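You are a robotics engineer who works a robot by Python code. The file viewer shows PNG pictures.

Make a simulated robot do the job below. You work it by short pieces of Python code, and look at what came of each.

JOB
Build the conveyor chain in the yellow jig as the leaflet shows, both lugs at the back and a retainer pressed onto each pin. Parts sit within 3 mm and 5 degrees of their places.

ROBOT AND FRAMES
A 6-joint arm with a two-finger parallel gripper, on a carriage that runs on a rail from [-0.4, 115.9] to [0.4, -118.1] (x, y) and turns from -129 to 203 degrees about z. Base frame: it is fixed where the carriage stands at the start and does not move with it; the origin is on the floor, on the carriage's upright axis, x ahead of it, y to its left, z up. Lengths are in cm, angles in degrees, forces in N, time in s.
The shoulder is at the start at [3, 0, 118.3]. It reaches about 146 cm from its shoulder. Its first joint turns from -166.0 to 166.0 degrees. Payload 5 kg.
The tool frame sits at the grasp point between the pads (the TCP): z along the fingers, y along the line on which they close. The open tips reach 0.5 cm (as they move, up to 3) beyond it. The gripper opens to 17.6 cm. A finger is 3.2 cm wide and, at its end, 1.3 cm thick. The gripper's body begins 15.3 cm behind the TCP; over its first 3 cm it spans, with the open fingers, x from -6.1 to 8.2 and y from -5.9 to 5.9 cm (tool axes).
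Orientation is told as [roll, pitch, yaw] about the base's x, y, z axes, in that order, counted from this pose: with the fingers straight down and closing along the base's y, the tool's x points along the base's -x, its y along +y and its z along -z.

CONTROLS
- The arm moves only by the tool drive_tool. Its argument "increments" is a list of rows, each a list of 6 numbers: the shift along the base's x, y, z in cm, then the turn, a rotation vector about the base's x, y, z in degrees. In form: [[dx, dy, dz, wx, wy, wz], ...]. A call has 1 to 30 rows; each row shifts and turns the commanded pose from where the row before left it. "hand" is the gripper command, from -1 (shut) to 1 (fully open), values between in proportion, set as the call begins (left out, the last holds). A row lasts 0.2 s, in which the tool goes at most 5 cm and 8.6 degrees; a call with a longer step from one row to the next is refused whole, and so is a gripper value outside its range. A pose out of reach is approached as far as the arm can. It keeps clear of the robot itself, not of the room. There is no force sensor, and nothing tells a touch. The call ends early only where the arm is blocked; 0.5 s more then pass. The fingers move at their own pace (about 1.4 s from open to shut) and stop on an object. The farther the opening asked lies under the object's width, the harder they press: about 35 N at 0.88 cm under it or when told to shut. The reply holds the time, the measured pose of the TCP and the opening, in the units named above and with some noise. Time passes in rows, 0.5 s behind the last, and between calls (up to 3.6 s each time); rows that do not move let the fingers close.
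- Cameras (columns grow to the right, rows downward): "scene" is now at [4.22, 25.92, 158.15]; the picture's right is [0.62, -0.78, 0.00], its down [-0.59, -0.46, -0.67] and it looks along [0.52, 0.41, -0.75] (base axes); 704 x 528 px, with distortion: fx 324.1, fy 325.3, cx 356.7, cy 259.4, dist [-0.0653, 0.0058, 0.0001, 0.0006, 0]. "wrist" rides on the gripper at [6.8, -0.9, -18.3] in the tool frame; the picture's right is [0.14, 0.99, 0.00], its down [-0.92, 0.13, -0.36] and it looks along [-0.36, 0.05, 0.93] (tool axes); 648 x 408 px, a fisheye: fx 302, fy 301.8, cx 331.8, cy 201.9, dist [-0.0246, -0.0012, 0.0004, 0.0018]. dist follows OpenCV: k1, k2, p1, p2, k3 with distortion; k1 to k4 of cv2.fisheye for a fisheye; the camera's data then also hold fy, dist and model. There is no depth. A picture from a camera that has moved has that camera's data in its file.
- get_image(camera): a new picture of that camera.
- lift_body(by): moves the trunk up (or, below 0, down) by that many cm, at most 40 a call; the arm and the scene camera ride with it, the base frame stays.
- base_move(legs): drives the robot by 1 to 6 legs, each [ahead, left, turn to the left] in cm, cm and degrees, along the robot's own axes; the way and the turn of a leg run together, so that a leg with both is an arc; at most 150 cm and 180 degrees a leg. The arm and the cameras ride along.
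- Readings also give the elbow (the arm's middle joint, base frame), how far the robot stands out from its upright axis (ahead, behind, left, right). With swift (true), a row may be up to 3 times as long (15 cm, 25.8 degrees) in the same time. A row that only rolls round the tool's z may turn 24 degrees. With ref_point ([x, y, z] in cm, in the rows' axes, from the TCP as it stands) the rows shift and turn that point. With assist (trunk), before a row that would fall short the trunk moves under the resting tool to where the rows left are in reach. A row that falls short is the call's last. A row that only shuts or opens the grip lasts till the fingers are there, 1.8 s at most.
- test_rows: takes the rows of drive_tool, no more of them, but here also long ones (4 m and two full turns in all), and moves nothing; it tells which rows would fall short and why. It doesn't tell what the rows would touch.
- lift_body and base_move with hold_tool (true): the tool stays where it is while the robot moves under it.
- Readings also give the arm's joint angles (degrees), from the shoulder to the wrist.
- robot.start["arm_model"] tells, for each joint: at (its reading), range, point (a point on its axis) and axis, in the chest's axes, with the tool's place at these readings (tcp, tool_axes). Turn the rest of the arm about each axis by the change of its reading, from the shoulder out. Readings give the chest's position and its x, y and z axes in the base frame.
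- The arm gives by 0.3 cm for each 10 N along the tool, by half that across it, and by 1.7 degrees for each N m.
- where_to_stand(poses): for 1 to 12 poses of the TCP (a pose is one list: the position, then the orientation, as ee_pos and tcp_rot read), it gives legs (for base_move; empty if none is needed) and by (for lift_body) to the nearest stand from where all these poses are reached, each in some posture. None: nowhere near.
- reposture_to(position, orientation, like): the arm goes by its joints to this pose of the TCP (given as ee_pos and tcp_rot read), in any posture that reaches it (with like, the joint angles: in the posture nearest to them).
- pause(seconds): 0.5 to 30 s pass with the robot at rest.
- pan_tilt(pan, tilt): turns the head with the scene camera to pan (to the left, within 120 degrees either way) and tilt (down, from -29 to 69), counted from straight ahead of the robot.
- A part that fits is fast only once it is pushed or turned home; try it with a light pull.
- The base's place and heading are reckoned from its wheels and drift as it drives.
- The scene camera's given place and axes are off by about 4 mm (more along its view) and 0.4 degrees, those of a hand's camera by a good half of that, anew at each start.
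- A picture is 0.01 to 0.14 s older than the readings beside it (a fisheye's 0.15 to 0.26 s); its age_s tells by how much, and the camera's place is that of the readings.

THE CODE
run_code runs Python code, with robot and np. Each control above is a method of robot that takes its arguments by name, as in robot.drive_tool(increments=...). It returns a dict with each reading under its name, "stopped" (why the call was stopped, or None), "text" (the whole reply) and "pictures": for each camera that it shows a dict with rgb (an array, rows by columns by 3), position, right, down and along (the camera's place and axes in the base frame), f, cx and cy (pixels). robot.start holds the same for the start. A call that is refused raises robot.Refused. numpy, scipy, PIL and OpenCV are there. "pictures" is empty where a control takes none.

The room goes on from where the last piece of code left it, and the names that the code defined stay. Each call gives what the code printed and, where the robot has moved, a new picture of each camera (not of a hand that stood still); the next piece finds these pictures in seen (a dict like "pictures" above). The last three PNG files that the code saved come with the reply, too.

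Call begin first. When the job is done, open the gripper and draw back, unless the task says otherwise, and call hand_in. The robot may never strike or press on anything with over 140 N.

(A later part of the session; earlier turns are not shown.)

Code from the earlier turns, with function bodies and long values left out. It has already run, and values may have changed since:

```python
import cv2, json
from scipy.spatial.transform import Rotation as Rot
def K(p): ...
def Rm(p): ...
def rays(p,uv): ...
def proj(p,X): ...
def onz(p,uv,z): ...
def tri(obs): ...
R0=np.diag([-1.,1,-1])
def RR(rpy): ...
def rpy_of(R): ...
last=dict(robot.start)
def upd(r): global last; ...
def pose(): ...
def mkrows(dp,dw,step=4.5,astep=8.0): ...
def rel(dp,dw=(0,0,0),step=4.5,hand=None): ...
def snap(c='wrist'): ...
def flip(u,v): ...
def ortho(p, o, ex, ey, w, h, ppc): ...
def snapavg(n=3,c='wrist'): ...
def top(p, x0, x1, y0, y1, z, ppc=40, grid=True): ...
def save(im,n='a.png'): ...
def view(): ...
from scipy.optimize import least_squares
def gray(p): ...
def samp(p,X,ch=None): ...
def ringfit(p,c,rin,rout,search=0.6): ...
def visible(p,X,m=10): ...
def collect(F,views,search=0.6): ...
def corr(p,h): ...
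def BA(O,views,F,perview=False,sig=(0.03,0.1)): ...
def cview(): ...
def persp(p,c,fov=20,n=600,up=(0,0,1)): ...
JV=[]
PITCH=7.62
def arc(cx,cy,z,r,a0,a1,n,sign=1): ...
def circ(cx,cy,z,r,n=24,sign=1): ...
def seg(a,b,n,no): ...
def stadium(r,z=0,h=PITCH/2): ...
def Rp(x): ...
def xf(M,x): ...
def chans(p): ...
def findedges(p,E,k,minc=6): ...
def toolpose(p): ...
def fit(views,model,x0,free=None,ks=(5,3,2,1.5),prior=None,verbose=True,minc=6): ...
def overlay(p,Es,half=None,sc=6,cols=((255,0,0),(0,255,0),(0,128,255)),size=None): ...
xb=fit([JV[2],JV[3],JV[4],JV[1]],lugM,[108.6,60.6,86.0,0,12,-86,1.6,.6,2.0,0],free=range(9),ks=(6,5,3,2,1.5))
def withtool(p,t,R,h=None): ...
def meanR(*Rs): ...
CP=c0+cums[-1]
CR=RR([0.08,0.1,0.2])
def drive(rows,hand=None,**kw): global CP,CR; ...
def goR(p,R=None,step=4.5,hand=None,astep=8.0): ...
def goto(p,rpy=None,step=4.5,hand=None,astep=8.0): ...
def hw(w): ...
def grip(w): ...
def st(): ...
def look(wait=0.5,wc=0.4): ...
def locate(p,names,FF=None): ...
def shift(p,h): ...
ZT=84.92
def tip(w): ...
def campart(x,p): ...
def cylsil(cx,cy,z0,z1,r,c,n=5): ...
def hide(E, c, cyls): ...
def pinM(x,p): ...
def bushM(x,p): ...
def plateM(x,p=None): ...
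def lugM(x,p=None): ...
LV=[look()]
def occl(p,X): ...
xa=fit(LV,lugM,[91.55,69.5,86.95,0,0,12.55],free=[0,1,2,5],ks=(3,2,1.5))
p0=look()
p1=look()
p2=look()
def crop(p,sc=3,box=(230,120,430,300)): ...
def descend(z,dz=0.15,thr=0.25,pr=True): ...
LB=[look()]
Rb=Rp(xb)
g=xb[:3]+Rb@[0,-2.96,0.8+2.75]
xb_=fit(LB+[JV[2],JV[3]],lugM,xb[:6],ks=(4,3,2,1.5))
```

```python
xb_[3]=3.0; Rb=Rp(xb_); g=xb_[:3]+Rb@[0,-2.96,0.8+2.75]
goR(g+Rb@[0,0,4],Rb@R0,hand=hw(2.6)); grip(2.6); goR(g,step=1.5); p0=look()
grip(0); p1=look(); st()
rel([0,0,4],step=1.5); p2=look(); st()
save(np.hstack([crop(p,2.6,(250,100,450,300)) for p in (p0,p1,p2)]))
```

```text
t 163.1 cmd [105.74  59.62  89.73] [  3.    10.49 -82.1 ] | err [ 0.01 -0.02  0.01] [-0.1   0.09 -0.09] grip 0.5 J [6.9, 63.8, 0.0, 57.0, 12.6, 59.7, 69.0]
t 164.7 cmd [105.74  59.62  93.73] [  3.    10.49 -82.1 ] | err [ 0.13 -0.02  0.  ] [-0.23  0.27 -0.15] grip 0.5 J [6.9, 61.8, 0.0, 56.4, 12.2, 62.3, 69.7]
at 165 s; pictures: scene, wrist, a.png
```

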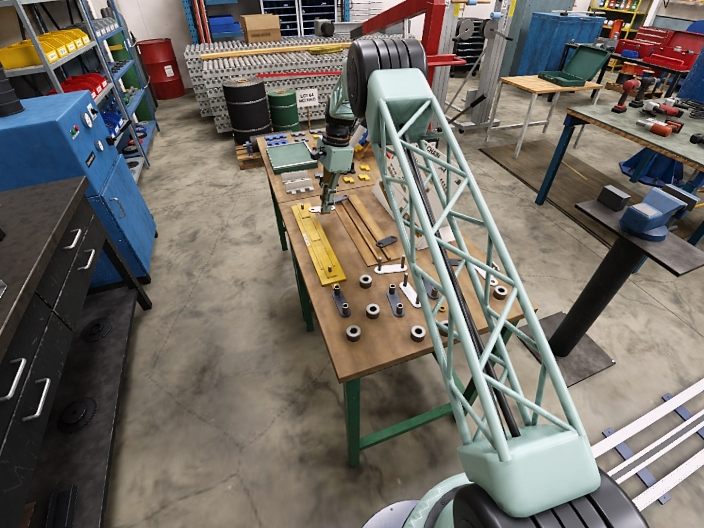

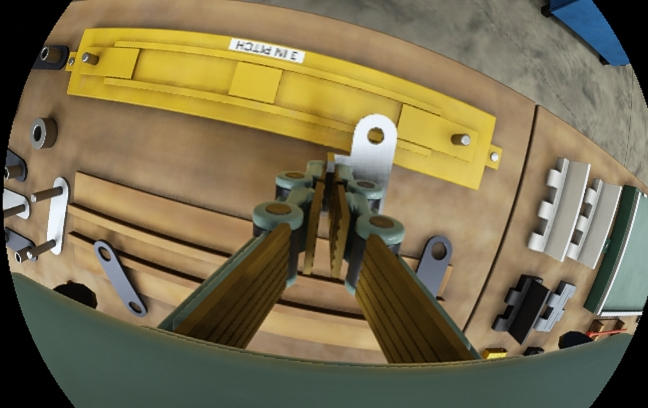

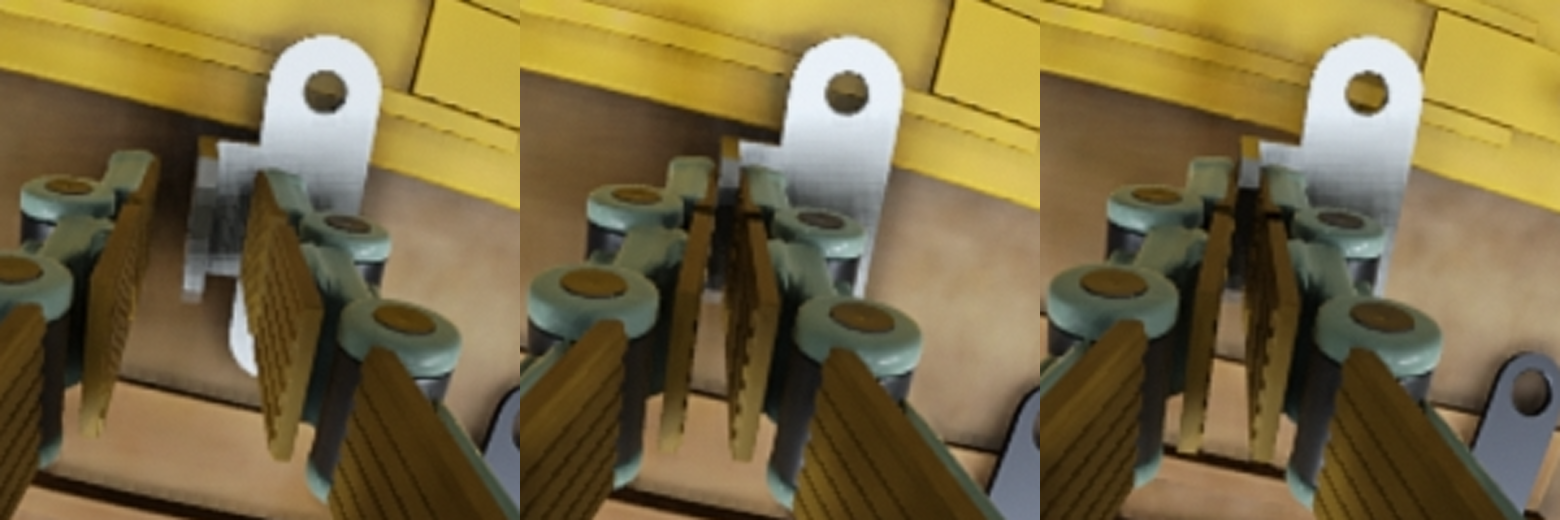

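```python
goto([95,60,99],[0,0,-40]); goto([75,52,99],[0,0,0]); goto([60.3,25.1,98]); goto([60.3,25.1,89.4],step=2)
o=descend(88.6,thr=0.2)
rel([0,0,0.1]); grip(2.6); rel([0,0,7],step=3); pA=look(); goto([70,50,100],hand=hw(12))
JG=[]
for p,o in [([84,66.7,94],[0,0,0]),([97,66.7,94],[0,0,0]),([110,66.7,94],[0,0,0]),([108,66.7,95],[0,0,-90]),([90,66.7,95],[0,0,-90]),([98,68,98],[0,-20,-90]),([90,66.7,95],[0,0,0]),([90,66.7,95],[0,0,90]),([106,66.7,95],[0,0,90])]:
    goto(np.array(p)+[0,0,2],o); goto(p,step=2); JG.append(look())
save(np.vstack([top(JG[i],72,124,61,72,86.45,30) for i in (0,2,4,5)]))
```

```text
89.25 [ 0.06 -0.17  0.01] [-0.09 -0.24 -0.09] 0.5
89.1 [ 0.05 -0.18  0.12] [-0.1  -0.31 -0.09] 0.5
88.95 [ 0.13 -0.1   0.19] [-0.09 -0.19 -0.12] 0.5
88.8 [ 0.15 -0.1   0.22] [-0.02  0.   -0.12] 0.5
at 208 s; pictures: scene, wrist, a.png
```

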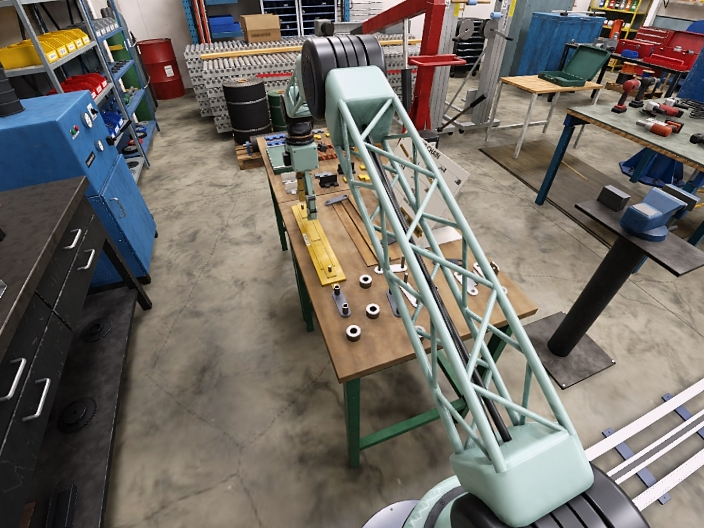

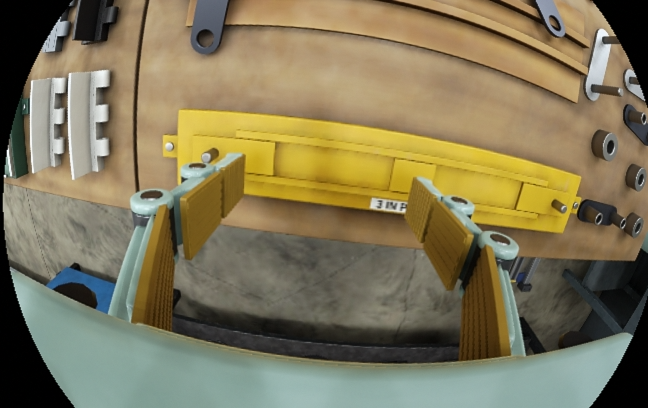

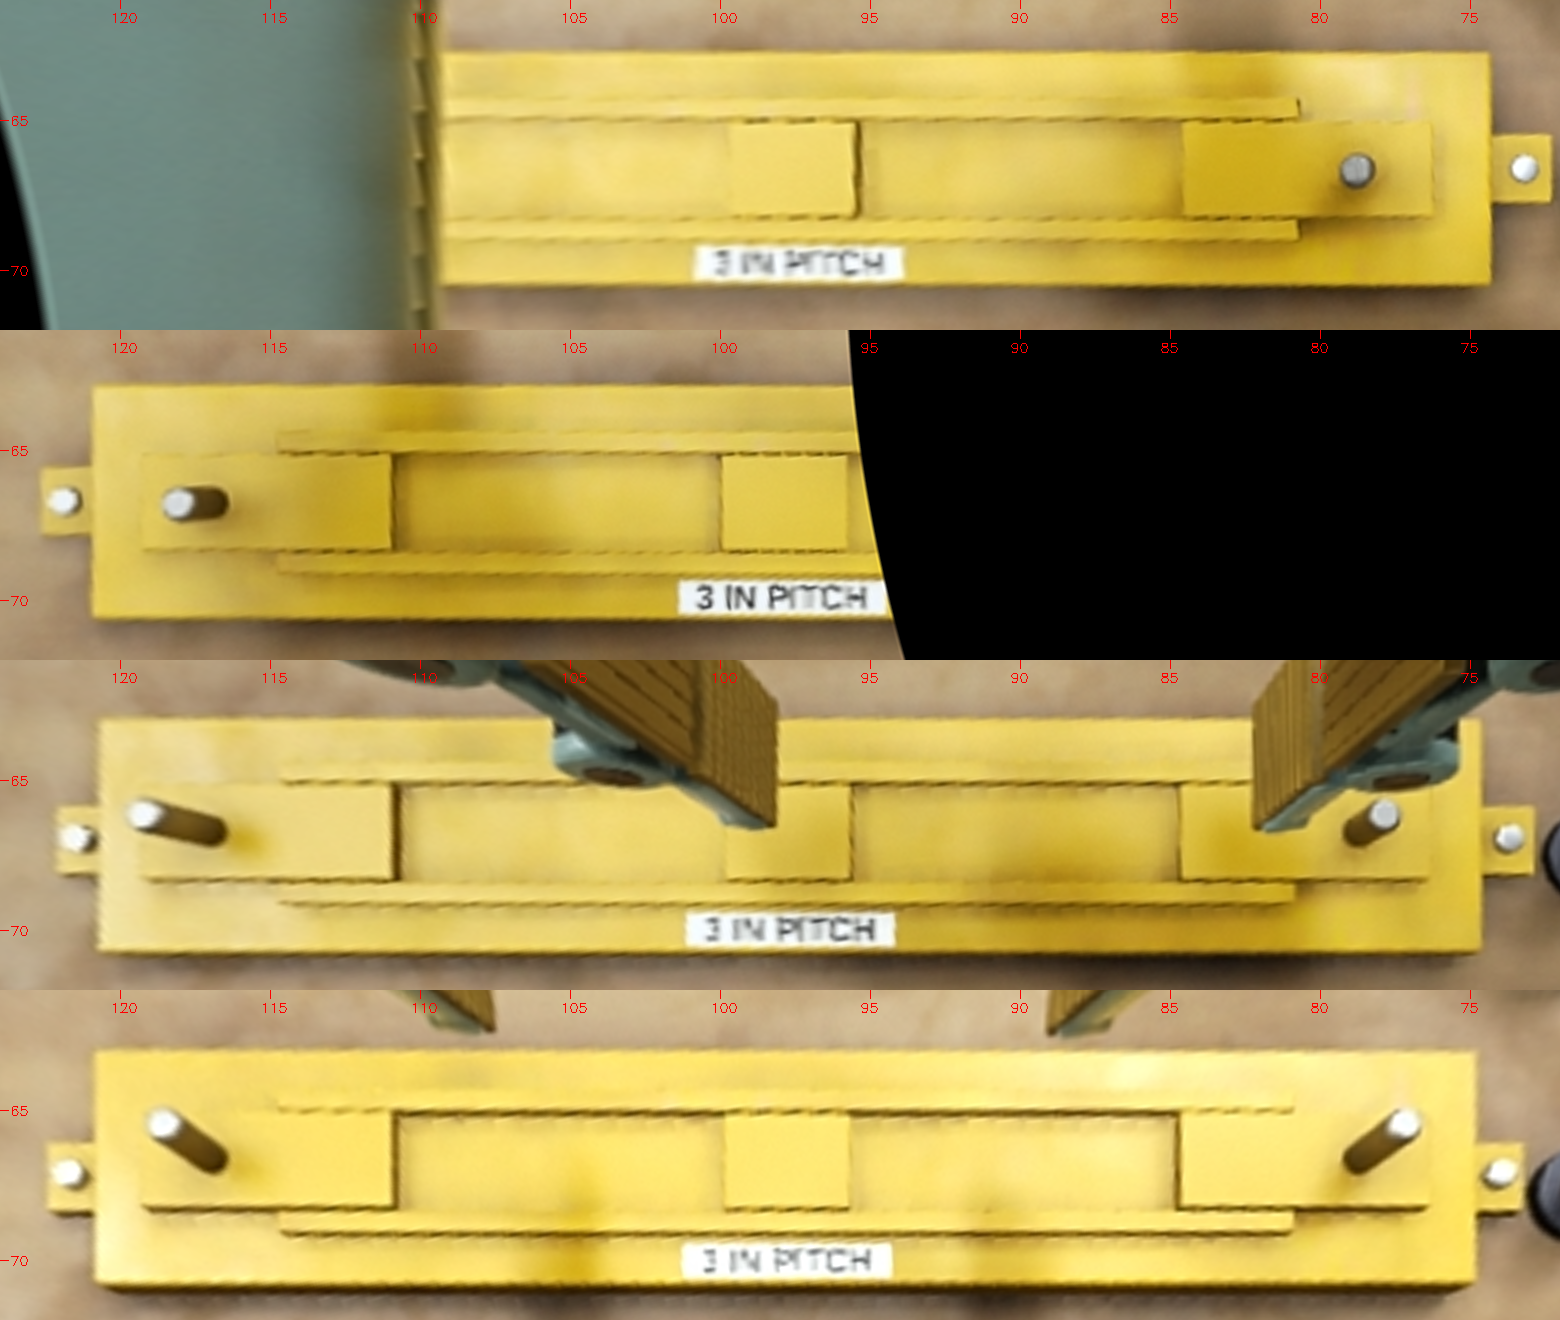

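```python
def nowall(E,c,tol=0.05):
    v=c-E[:,:3]; v/=np.linalg.norm(v,axis=1)[:,None]
    E[(v*E[:,6:9]).sum(1)>tol,6]=np.nan; return E
def jigM(x,p):
    L,W,hp,bx,bz,br,lx,ly0,ly1=x[6:15] if len(x)>6 else JIGD
    c=campart(x,p)
    B=nowall(np.vstack([seg((-L+.4,s_*W,0),(L-.4,s_*W,0),60,(0,s_,0)) for s_ in (1,-1)]+[seg((s_*L,t*1.5,0),(s_*L,t*(W-.3),0),10,(s_,0,0)) for s_ in (1,-1) for t in (1,-1)]),c)
    Lb=np.vstack([seg((s_*lx,ly0+.2,0),(s_*lx,ly1-.2,0),6,(s_,0,0)) for s_ in (1,-1)]+[seg((-lx+.2,ly0,0),(lx-.2,ly0,0),12,(0,-1,0))])
    Po=np.vstack([circ(s_*19.05,0,hp,.42,16) for s_ in (1,-1)]+[cylsil(s_*19.05,0,0.9,hp-0.6,.5,c) for s_ in (1,-1)])
    Bo=np.vstack([circ(s_*bx,0,bz,br,16) for s_ in (1,-1)])
    return xf(np.vstack([B,Lb,Po,Bo]),x)
def reg(p,model,ks=(3,2,1.5),sig=(0.1,0.1,0.1,0.08,0.08,0.08),verbose=False,minc=6):
    # correct a view's pose against known things in the world
    h=np.zeros(6); E=model(p)
    for k in ks:
        q0=shift(p,h); q,n,ok,st_=findedges(q0,E,k,minc); ok&=~occl(q0,E[:,:3])&~np.isnan(E[:,6]); w=np.minimum(st_/20,1)**.5
        f=lambda h: np.r_[(((proj(shift(p,h),E[:,:3])-q)*n).sum(1)*w)[ok],0.0*h]
        def ff(h):
            r=f(h)[:-6]; sc=max(0.3,k/5); r=np.sign(r)*sc*np.sqrt(np.log1p((r/sc)**2))
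            return np.r_[r,0.5*h/np.array(sig)]
        h=least_squares(ff,h).x
    if verbose: print('reg',np.round(h,3),'n',ok.sum(),'med',np.round(np.median(np.abs(f(h)[:-6])),2))
    q=shift(p,h); q['h']=h; return q
for p in JG: chans(p)
xj=fit(JG,jigM,[97.75,66.7,86.1,0,0,0.2,23.35,3.95,2.7,24.4,-.5,.5,3.5,2.55,3.75],free=[0,1,2,5,6,7,8,9,10,11,12,13],ks=(6,4,3,2))
for it in range(3):
    JG2=[reg(p,lambda p:jigM(xj,p),verbose=it==2) for p in JG]
    xj=fit(JG2,jigM,xj,free=[0,1,2,5,6,7,8,9,10,11,12,13],ks=(2,1.5))
def full(p,Es,sc=2.2):
    im=cv2.resize(p['rgb'],None,fx=sc,fy=sc,interpolation=cv2.INTER_CUBIC)
    for E,col in zip(Es if isinstance(Es,list) else [Es],[(255,0,0),(0,200,0),(0,100,255)]*9):
        E=E[~np.isnan(E[:,6])&~occl(p,E[:,:3])]
        for a in proj(p,E[:,:3]): cv2.circle(im,tuple(np.round(((a+.5)*sc-.5)*8).astype(int)),9,col,-1,cv2.LINE_AA,3)
    return im
save(np.vstack([full(JG2[i],jigM(xj,JG2[i]))[:650] for i in (4,2)]))
```

```text
fit [97.81 66.72 86.04  0.    0.    0.05 23.4   3.93  2.51 24.63 -0.36  0.43  3.55  2.64  3.75] n 1414 med 0.33
fit [97.81 66.72 86.03  0.    0.    0.04 23.41  3.94  2.52 24.64 -0.37  0.43  3.54  2.62  3.75] n 1416 med 0.15
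fit [97.81 66.72 86.03  0.    0.    0.03 23.41  3.94  2.53 24.64 -0.36  0.43  3.54  2.62  3.75] n 1417 med 0.15
reg [ 0.11  0.09 -0.01 -0.01 -0.06  0.05] n 162 med 0.23
reg [-0.04 -0.04 -0.   -0.01 -0.06  0.07] n 170 med 0.15
reg [ 0.01 -0.02  0.   -0.01 -0.02  0.07] n 145 med 0.2
reg [ 0.06 -0.02  0.02 -0.01  0.05 -0.02] n 151 med 0.13
reg [ 0.03 -0.01  0.02 -0.01  0.03  0.02] n 151 med 0.11
reg [ 0.02  0.06  0.03 -0.02  0.07  0.02] n 207 med 0.12
reg [-0.06  0.03 -0.01 -0.01 -0.04 -0.02] n 158 med 0.22
reg [-0.12 -0.02  0.01 -0.01 -0.02  0.04] n 137 med 0.14
reg [-0.05  0.03 -0.09  0.   -0.01  0.07] n 136 med 0.13
fit [97.81 66.72 86.02  0.    0.    0.03 23.42  3.94  2.53 24.65 -0.36  0.43  3.54  2.62  3.75] n 1417 med 0.16
at 208 s; pictures: a.png
```

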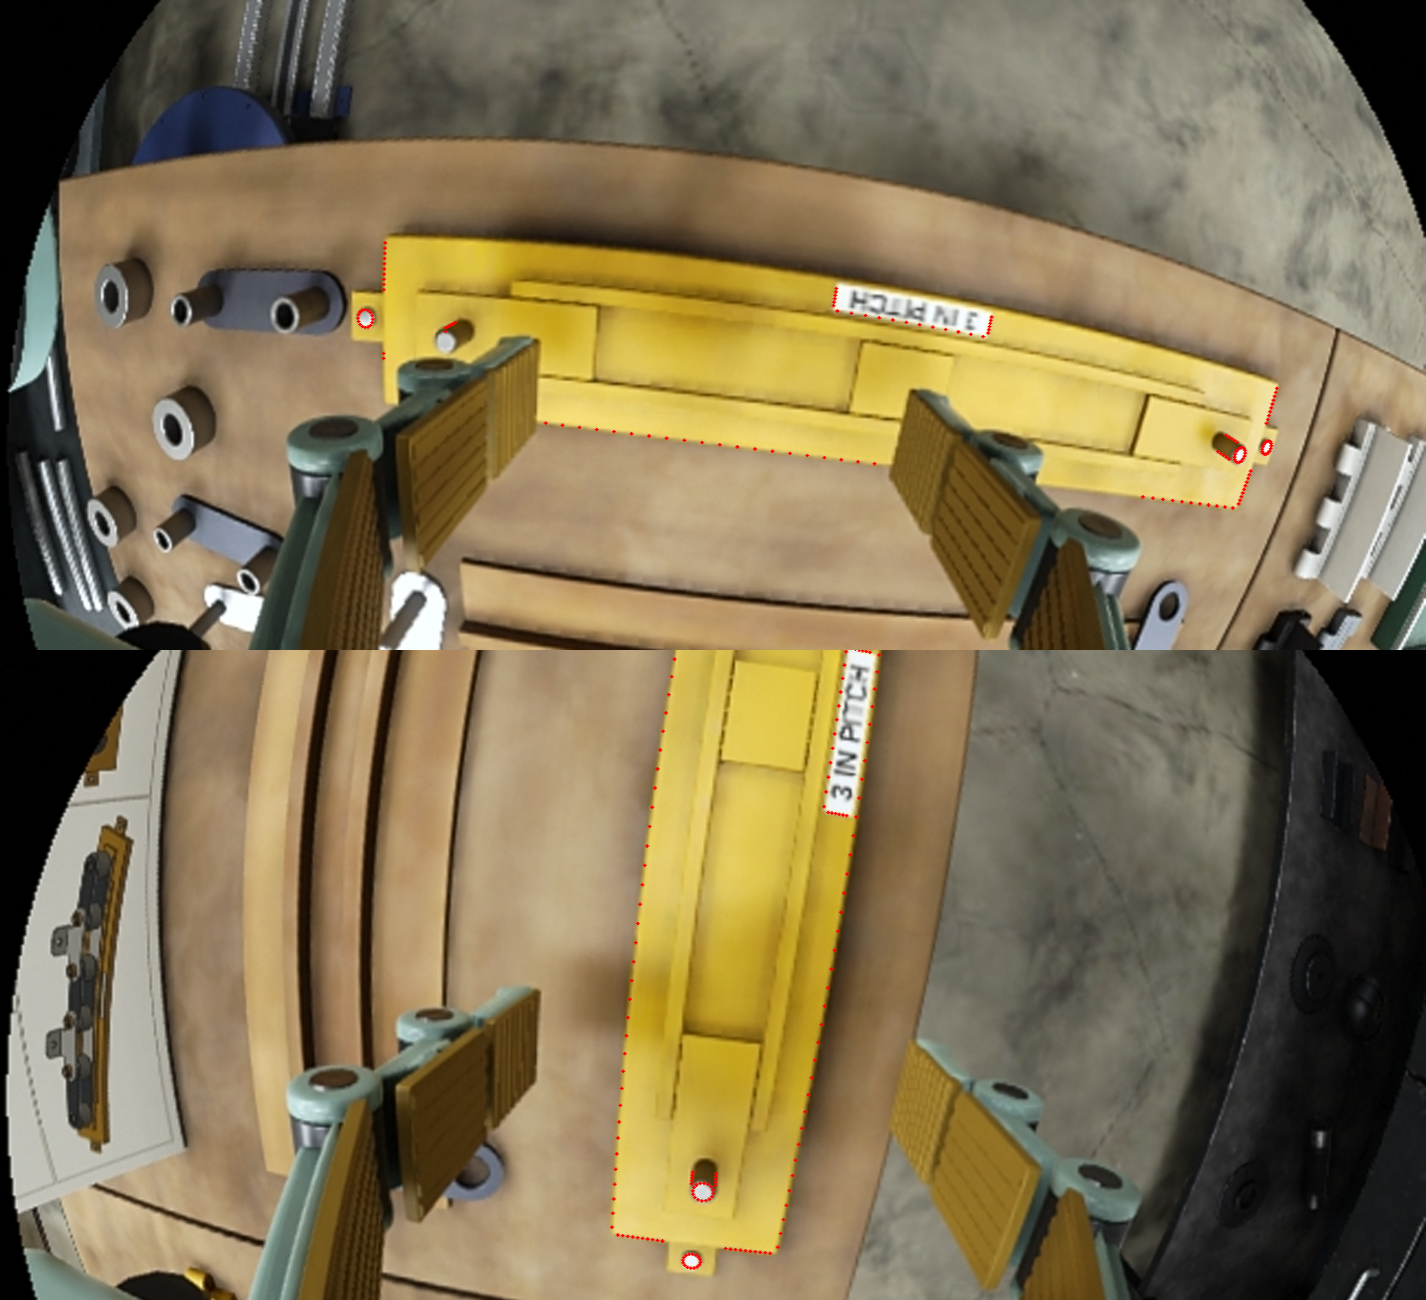

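```python
JIGD=tuple(xj[6:15]); XJ=xj[:6].copy(); TH=0.48
def jpos(i): return XJ[:3]+Rp(XJ)@[(i-2.5)*PITCH,0,0]    # joint 0..5, on the jig's floor
def to_tool(x,p):
    t,R=toolpose(p); return R.T@(x[:3]-t),R.T@Rp(x)
def from_tool(rl,p):
    t,R=toolpose(p); return np.r_[t+R@rl[0],Rot.from_matrix(R@rl[1]).as_euler('xyz',degrees=True)]
def show_rel(rl,R_=None): print('in hand',np.round(rl[0],3),np.round(Rot.from_matrix(R0@rl[1]).as_euler('xyz',degrees=True),2))
goto([90,60,99],[0,0,20]); goto([74.3,47.4,96],[0,0,-12.4],hand=hw(10.2)); p=look()
xp2=fit([p],pinM,[74.3,47.38,ZT+TH,0,0,77.6],free=[0,1,5],ks=(3,2,1.5))
goto([xp2[0],xp2[1],ZT+TH+4.6],[0,0,xp2[5]-90],step=1.5); p0=look()
xp2=fit([p0],pinM,xp2,free=[0,1,5],ks=(3,2,1.5)); st(); show_rel(to_tool(xp2,p0))
save(np.hstack([overlay(q,pinM(xp2,q),size=700) for q in (p,p0)]))
```

```text
fit [74.33 47.4  85.4   0.    0.   77.27] n 109 med 0.19
fit [74.28 47.48 85.4   0.    0.   77.82] n 107 med 0.29
t 214.1 cmd [74.33 47.4  90.  ] [  0.     0.   -12.73] | err [-0.01 -0.02  0.19] [-0.07 -0.29 -0.37] grip 10.2 J [14.4, 42.7, 0.0, 108.8, -0.2, 28.3, -1.4]
in hand [0.07 0.07 4.74] [ 0.22  0.01 90.86]
at 214 s; pictures: scene, wrist, a.png
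```

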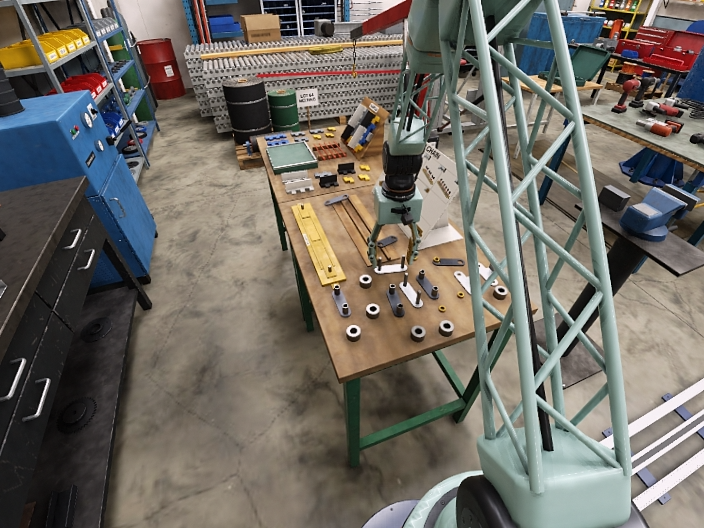

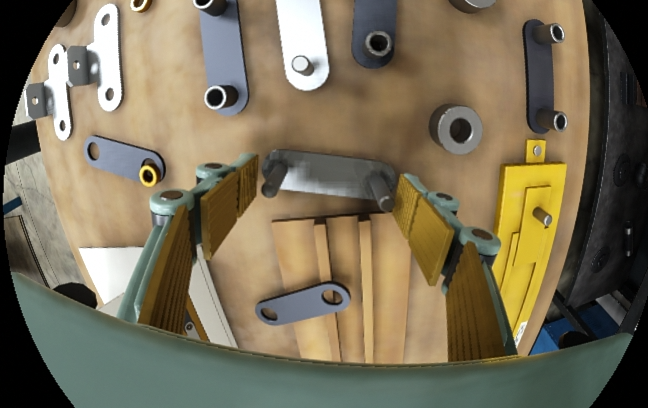

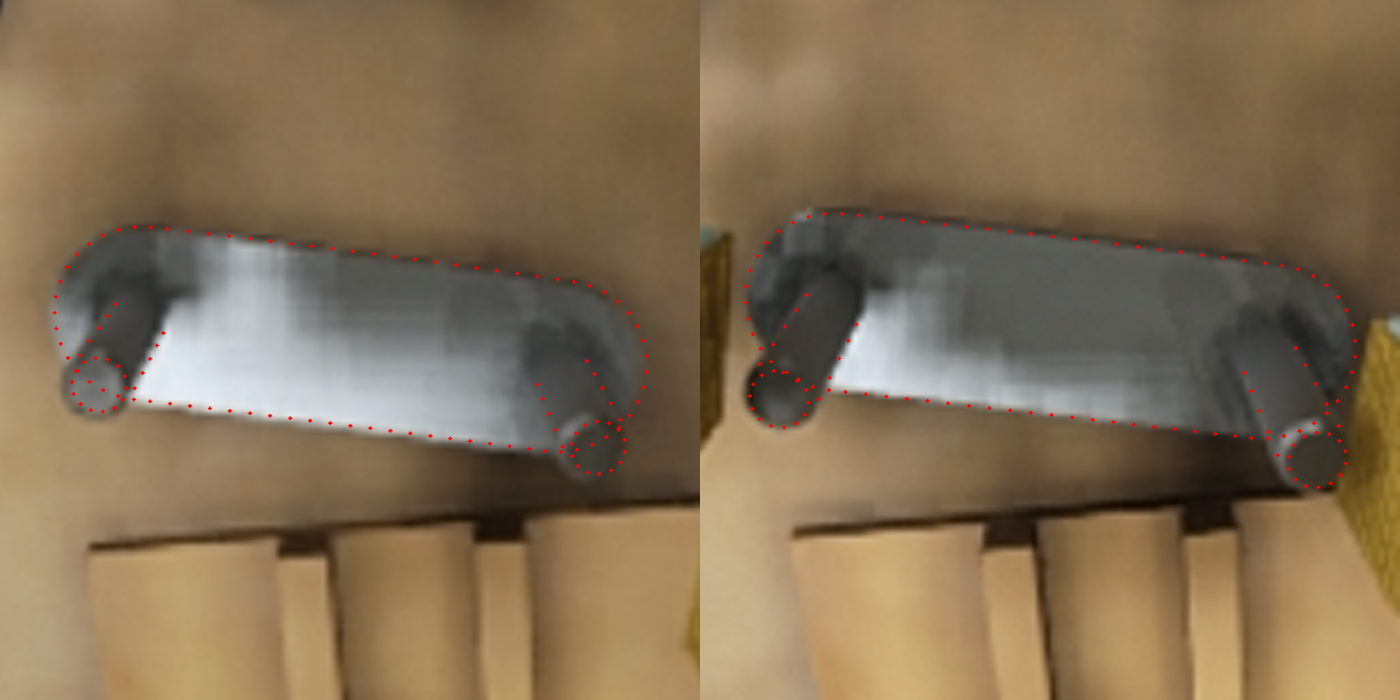

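```python
rel([0,0,0],[0,0,0.7]); grip(0); p1=look(); st()
xg=fit([p1],pinM,xp2,free=[0,1,5],ks=(3,2,1.5)); RL=to_tool(xg,p1); show_rel(RL)
rel([0,0,3],step=1); goto([CP[0],CP[1],96]); goto([90.19,66.72,96],[0,0,-90]); goto([90.19,66.72,92.2],step=1.5); p2=look(); st()
def held(p,M,RL,pr=(0.2,0.2,0.03,0.3,0.3,2),ks=(3,2,1.5),verbose=True):
    x=fit([p],M,from_tool(RL,p),prior=pr,ks=ks,verbose=verbose); return x
p2=reg(p2,lambda p:jigM(XJ,p),verbose=True); x=held(p2,pinM,RL); show_rel(to_tool(x,p2))
save(full(p2,[jigM(XJ,p2),pinM(x,p2)],2.4))
```

```text
t 216.4 cmd [74.33 47.4  90.  ] [  0.     0.   -12.03] | err [-0.   -0.03  0.21] [-0.14 -0.17 -0.07] grip 8.67 J [14.4, 42.7, 0.0, 108.8, -0.2, 28.3, -2.3]
fit [74.24 47.36 85.4   0.    0.   77.84] n 86 med 0.29
in hand [ 0.08 -0.03  4.73] [ 0.2  -0.08 89.9 ]
t 222.0 cmd [90.19 66.72 92.2 ] [ -0.   0. -90.] | err [-0.04 -0.09  0.2 ] [-0.1 -0.1  0.1] grip 8.67 J [-0.7, 49.2, 0.0, 88.0, -0.2, 42.7, 90.6]
reg [ 0.06  0.06 -0.01 -0.01 -0.03  0.04] n 164 med 0.14
fit [90.2  66.83 87.59  0.13 -0.05 -0.26] n 93 med 0.23
in hand [ 0.11 -0.07  4.73] [ 0.32  0.08 89.63]
at 222 s; pictures: scene, wrist, a.png
```

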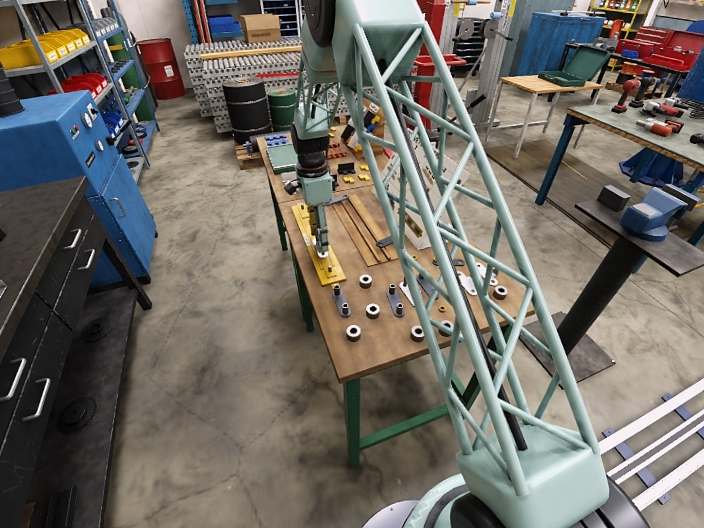

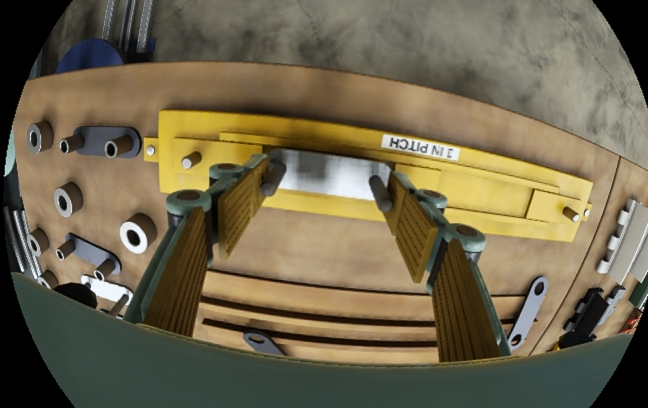

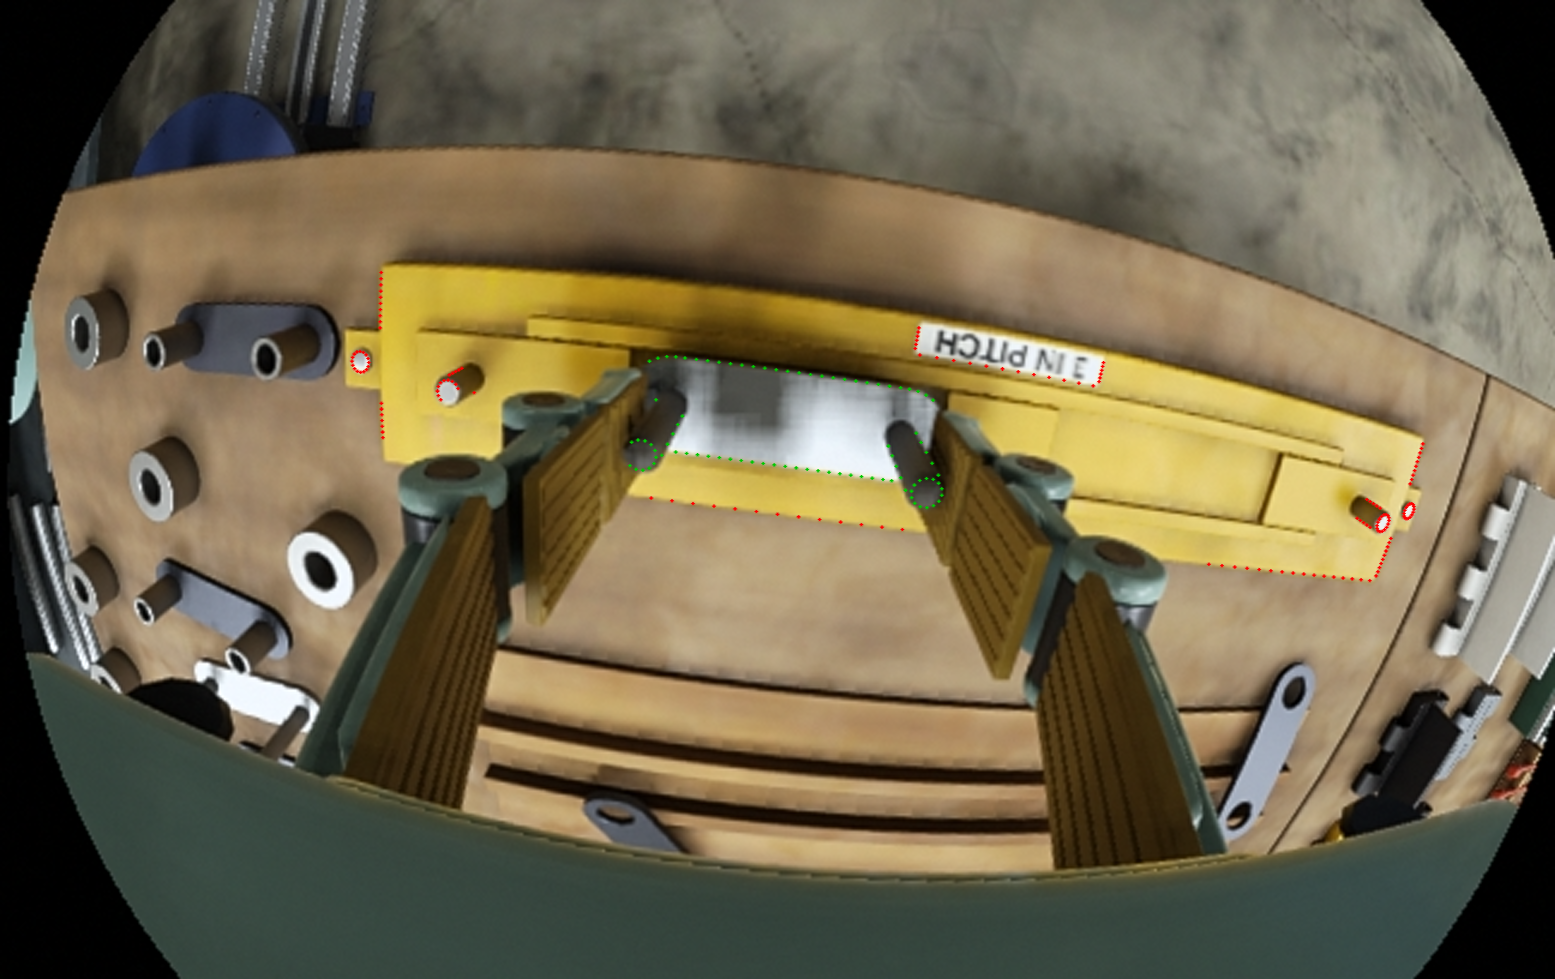

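```python
PIND=(1.61,.53,5.07,.44)
WORLD=[lambda p:jigM(XJ,p)]
def world(p): return np.vstack([m(p) for m in WORLD])
def jlook(verbose=False): return reg(look(),world,verbose=verbose)
def wrap(a,m=360): return (a+m/2)%m-m/2
def servo(RL,tgt,yaw=None,n=5,tol=0.025,gain=0.9):
    for i in range(n):
        p=jlook(); x=from_tool(RL,p); e=np.array(tgt[:2])-x[:2]; ey=0 if yaw is None else wrap(yaw-x[5],180)
        print('servo',np.round(x,3),'err',np.round(e,3),round(ey,2),'h',np.round(p['h'],2))
        if (np.abs(e).max()<tol and abs(ey)<0.2) or i==n-1: break
        if abs(ey)<0.12: ey=0
        arm=x[:3]-toolpose(p)[0]; d=np.r_[e*gain,0]-np.cross([0,0,np.radians(ey)],arm)
        rel(d,[0,0,ey])
    return p,x
def lower(RL,zs,step=0.5):
    for z in zs:
        p=None; rel([0,0,z],step=step); p=jlook(); x=from_tool(RL,p); t,R=toolpose(p)
        print('cmd z',round(CP[2],2),'lag',np.round(t-CP,2),'part',np.round(x,2),'w',last['grip_width'])
    return p
RL=to_tool(held(p2,pinM,RL),p2)
rel([0,0,-0.3])
p,x=servo(RL,(jpos(1)+jpos(2))/2,XJ[5])
p=lower(RL,[-0.3,-0.2,-0.2,-0.15])
```

```text
fit [90.21 66.83 87.6   0.28 -0.09 -0.26] n 93 med 0.24
servo [90.21 66.83 87.33  0.32 -0.09 -0.25] err [-0.02 -0.12] 0.28 h [ 0.04  0.01  0.03 -0.02 -0.01  0.03]
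servo [90.16 66.68 87.34  0.34 -0.07 -0.25] err [0.03 0.03] 0.28 h [ 0.    0.02  0.02 -0.01  0.    0.02]
servo [90.17 66.69 87.27  0.34 -0.07 -0.25] err [0.01 0.02] 0.28 h [ 0.03  0.04  0.   -0.01 -0.02  0.02]
servo [90.17 66.7  87.3   0.22 -0.1   0.27] err [0.01 0.02] -0.24 h [ 0.01  0.03 -0.02 -0.01  0.07 -0.02]
servo [90.17 66.7  87.29  0.22 -0.1   0.26] err [0.02 0.02] -0.24 h [ 0.    0.03 -0.03 -0.01  0.06 -0.02]
cmd z 91.6 lag [ 0.07 -0.03  0.1 ] part [90.24 66.73 86.98  0.21 -0.03  0.26] w 8.67
cmd z 91.4 lag [ 0.07 -0.03  0.13] part [90.24 66.74 86.81  0.23 -0.05  0.25] w 8.67
cmd z 91.2 lag [ 0.07 -0.03  0.21] part [90.24 66.74 86.69  0.22  0.06  0.26] w 8.67
cmd z 91.05 lag [ 0.08 -0.02  0.35] part [90.24 66.75 86.68  0.22  0.11  0.27] w 8.67
at 231 s; pictures: scene, wrist
```

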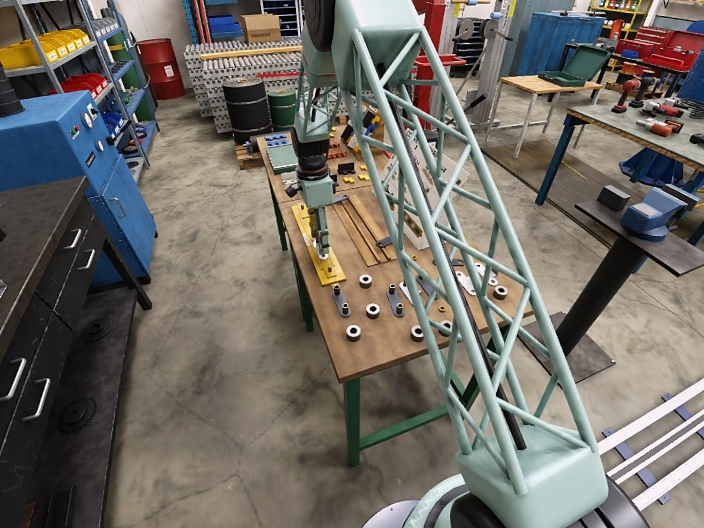

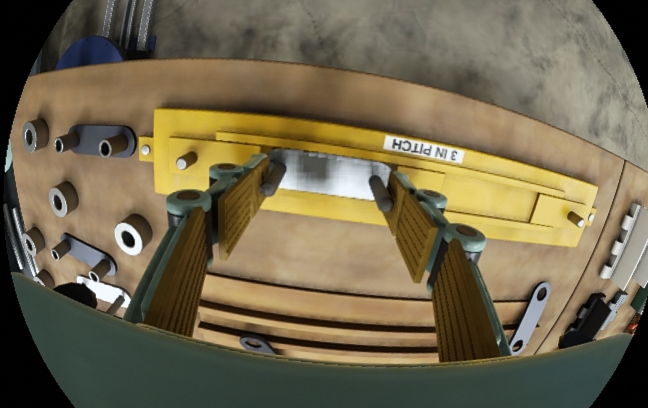

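```python
rel([0,0,0.15]); grip(10.5); pa=jlook(); rel([0,0,5],step=2)
goto([90,66.7,97],hand=hw(17)); pb=jlook()
goto([92,68,97],[0,-30,-90]); pc=jlook()
goto([92,66.7,97],[0,0,0]); pd=jlook()
x1=fit([pa,pb,pc,pd],pinM,[90.2,66.72,86.6,0,0,0],ks=(3,2,1.5))
save(np.vstack([persp(pc,(90.2,66.7,87),20,1400)[350:1000],top(pb,80,100,62,71,86.6,70)]))
```

```text
fit [90.22 66.71 86.58  0.24  0.1   0.45] n 449 med 0.21
at 240 s; pictures: scene, wrist, a.png
```

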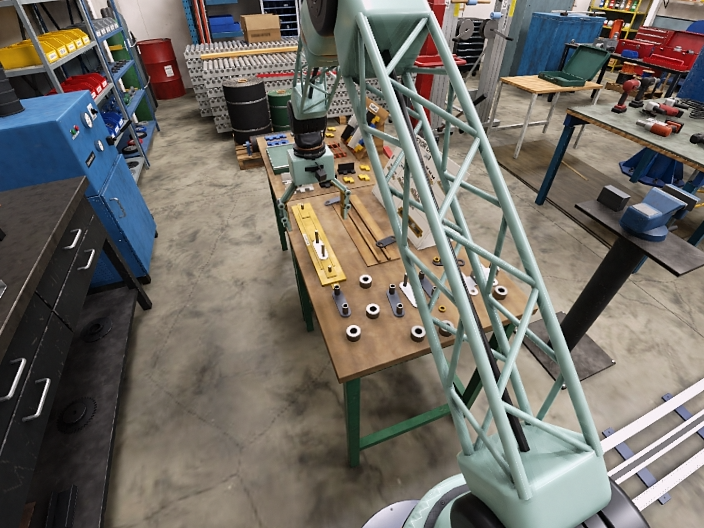

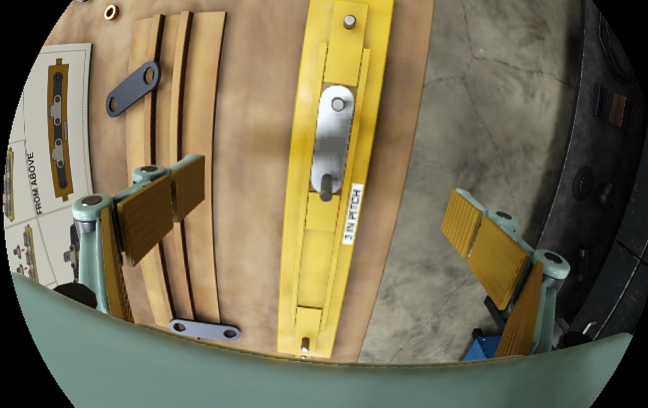

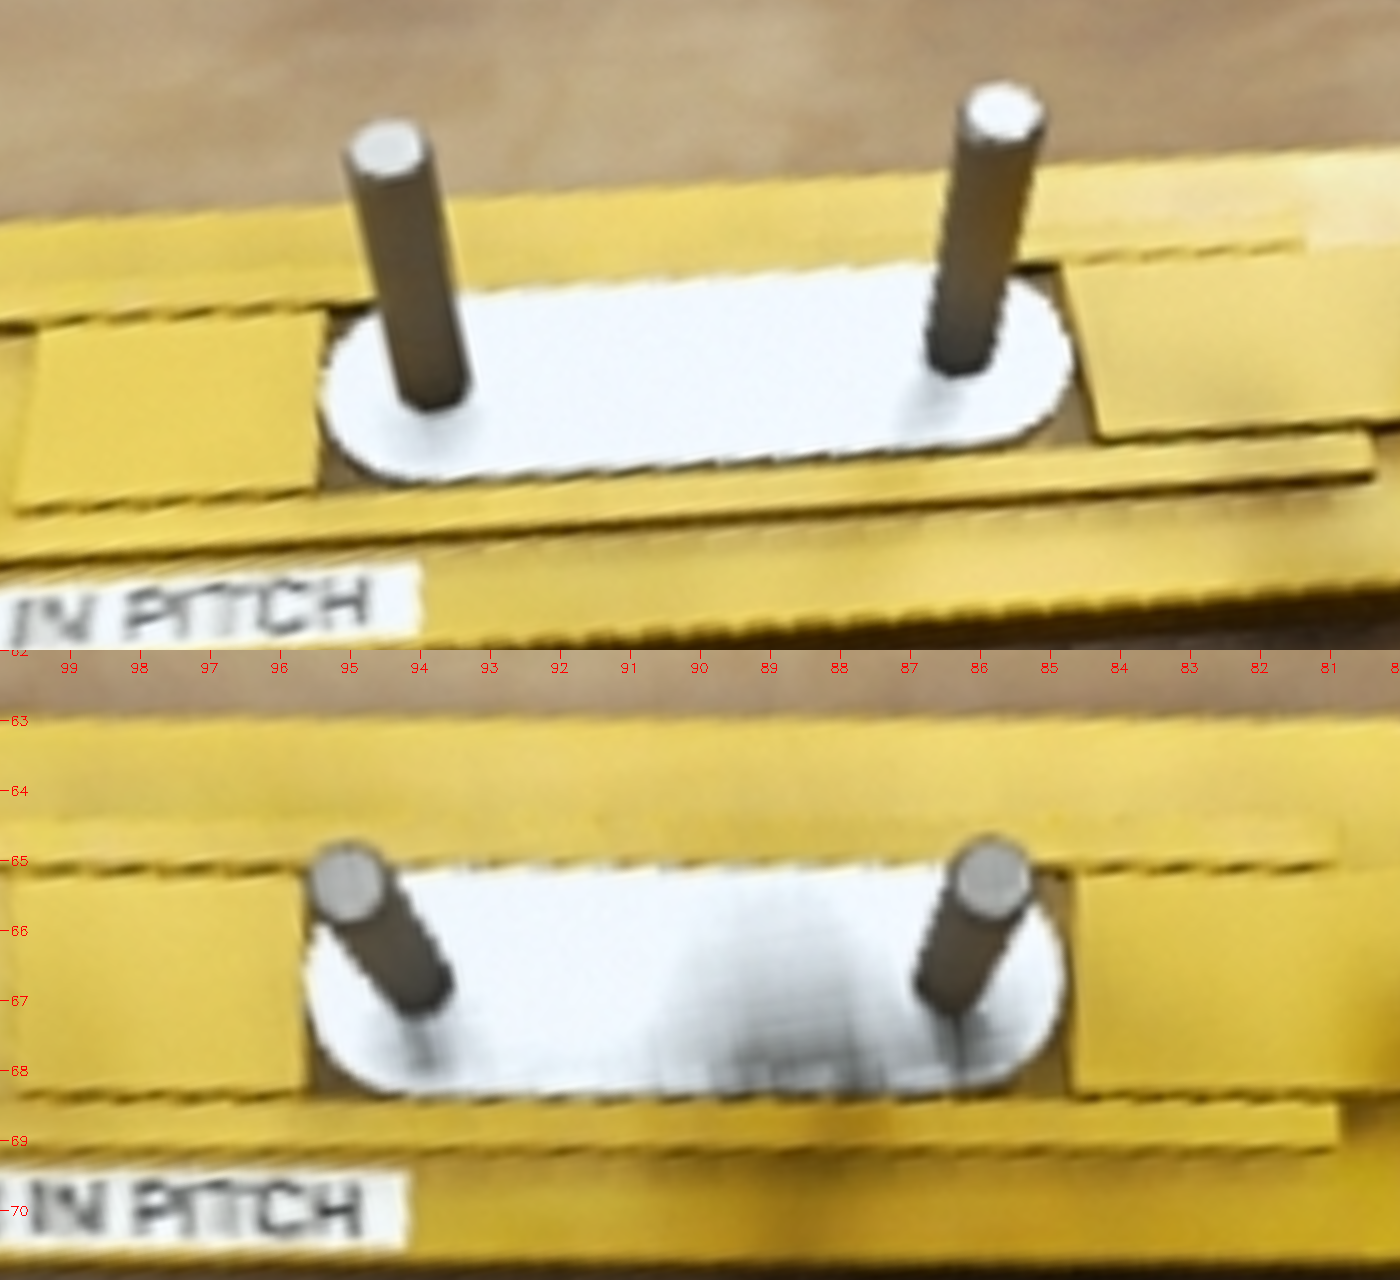

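```python
PL1=x1.copy(); PL1[3:5]=0
WORLD.append(lambda p:pinM(PL1,p))
goto([80,60,99],[0,0,-40],hand=hw(10.2)); goto([62.1,46.4,99],[0,0,-87.7]); goto([62.1,46.4,95],step=2); p=look()
xp1=fit([p],pinM,[62.11,46.36,ZT+TH,0,0,2.27],free=[0,1,5],ks=(3,2,1.5))
goto([xp1[0],xp1[1],ZT+TH+4.6],[0,0,xp1[5]-90],step=1.5); p0=look()
xp1=fit([p0],pinM,xp1,free=[0,1,5],ks=(3,2,1.5)); st(); rl=to_tool(xp1,p0); show_rel(rl)
assert np.abs(rl[0][:2]).max()<0.3
grip(0); p1=look(); st()
xg=fit([p1],pinM,xp1,free=[0,1,5],ks=(3,2,1.5)); RL=to_tool(xg,p1); show_rel(RL)
rel([0,0,3],step=1); goto([CP[0],CP[1],99]); goto([105.43,66.72,99],[0,0,-90]); goto([105.43,66.65,92.0],step=1.5); p2=jlook(True); st()
x=held(p2,pinM,RL); RL=to_tool(x,p2); show_rel(RL)
save(full(p2,[world(p2),pinM(x,p2)],2.4))
```

```text
fit [62.01 46.42 85.4   0.    0.    2.44] n 112 med 0.2
fit [61.96 46.48 85.4   0.    0.    1.98] n 102 med 0.17
t 246.8 cmd [62.01 46.42 90.  ] [  0.     0.   -87.57] | err [ 0.04 -0.1   0.07] [-0.    0.1  -0.23] grip 10.2 J [18.1, 37.9, 0.0, 123.7, -0.1, 18.6, 69.6]
in hand [ 0.09 -0.12  4.68] [-0.05 -0.07 89.88]
t 248.8 cmd [62.01 46.42 90.  ] [  0.     0.   -87.57] | err [ 0.03 -0.1   0.08] [-0.    0.1  -0.23] grip 8.66 J [18.1, 37.8, 0.0, 123.7, 0.0, 18.5, 69.6]
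fit [62.04 46.48 85.4   0.    0.    2.18] n 82 med 0.2
in hand [ 0.09 -0.03  4.68] [-0.05 -0.06 90.08]
reg [ 0.04  0.02  0.09 -0.03  0.04 -0.02] n 256 med 0.17
t 255.3 cmd [105.43  66.65  92.  ] [  0.   0. -90.] | err [-0.04 -0.07  0.06] [-0.1  0.1 -0.2] grip 8.66 J [-0.6, 62.1, 0.0, 57.2, -0.3, 60.9, 90.8]
fit [105.43  66.74  87.56   0.01  -0.11  -0.06] n 94 med 0.3
in hand [ 0.17 -0.06  4.54] [ 0.27 -0.2  90.15]
at 255 s; pictures: scene, wrist, a.png
```

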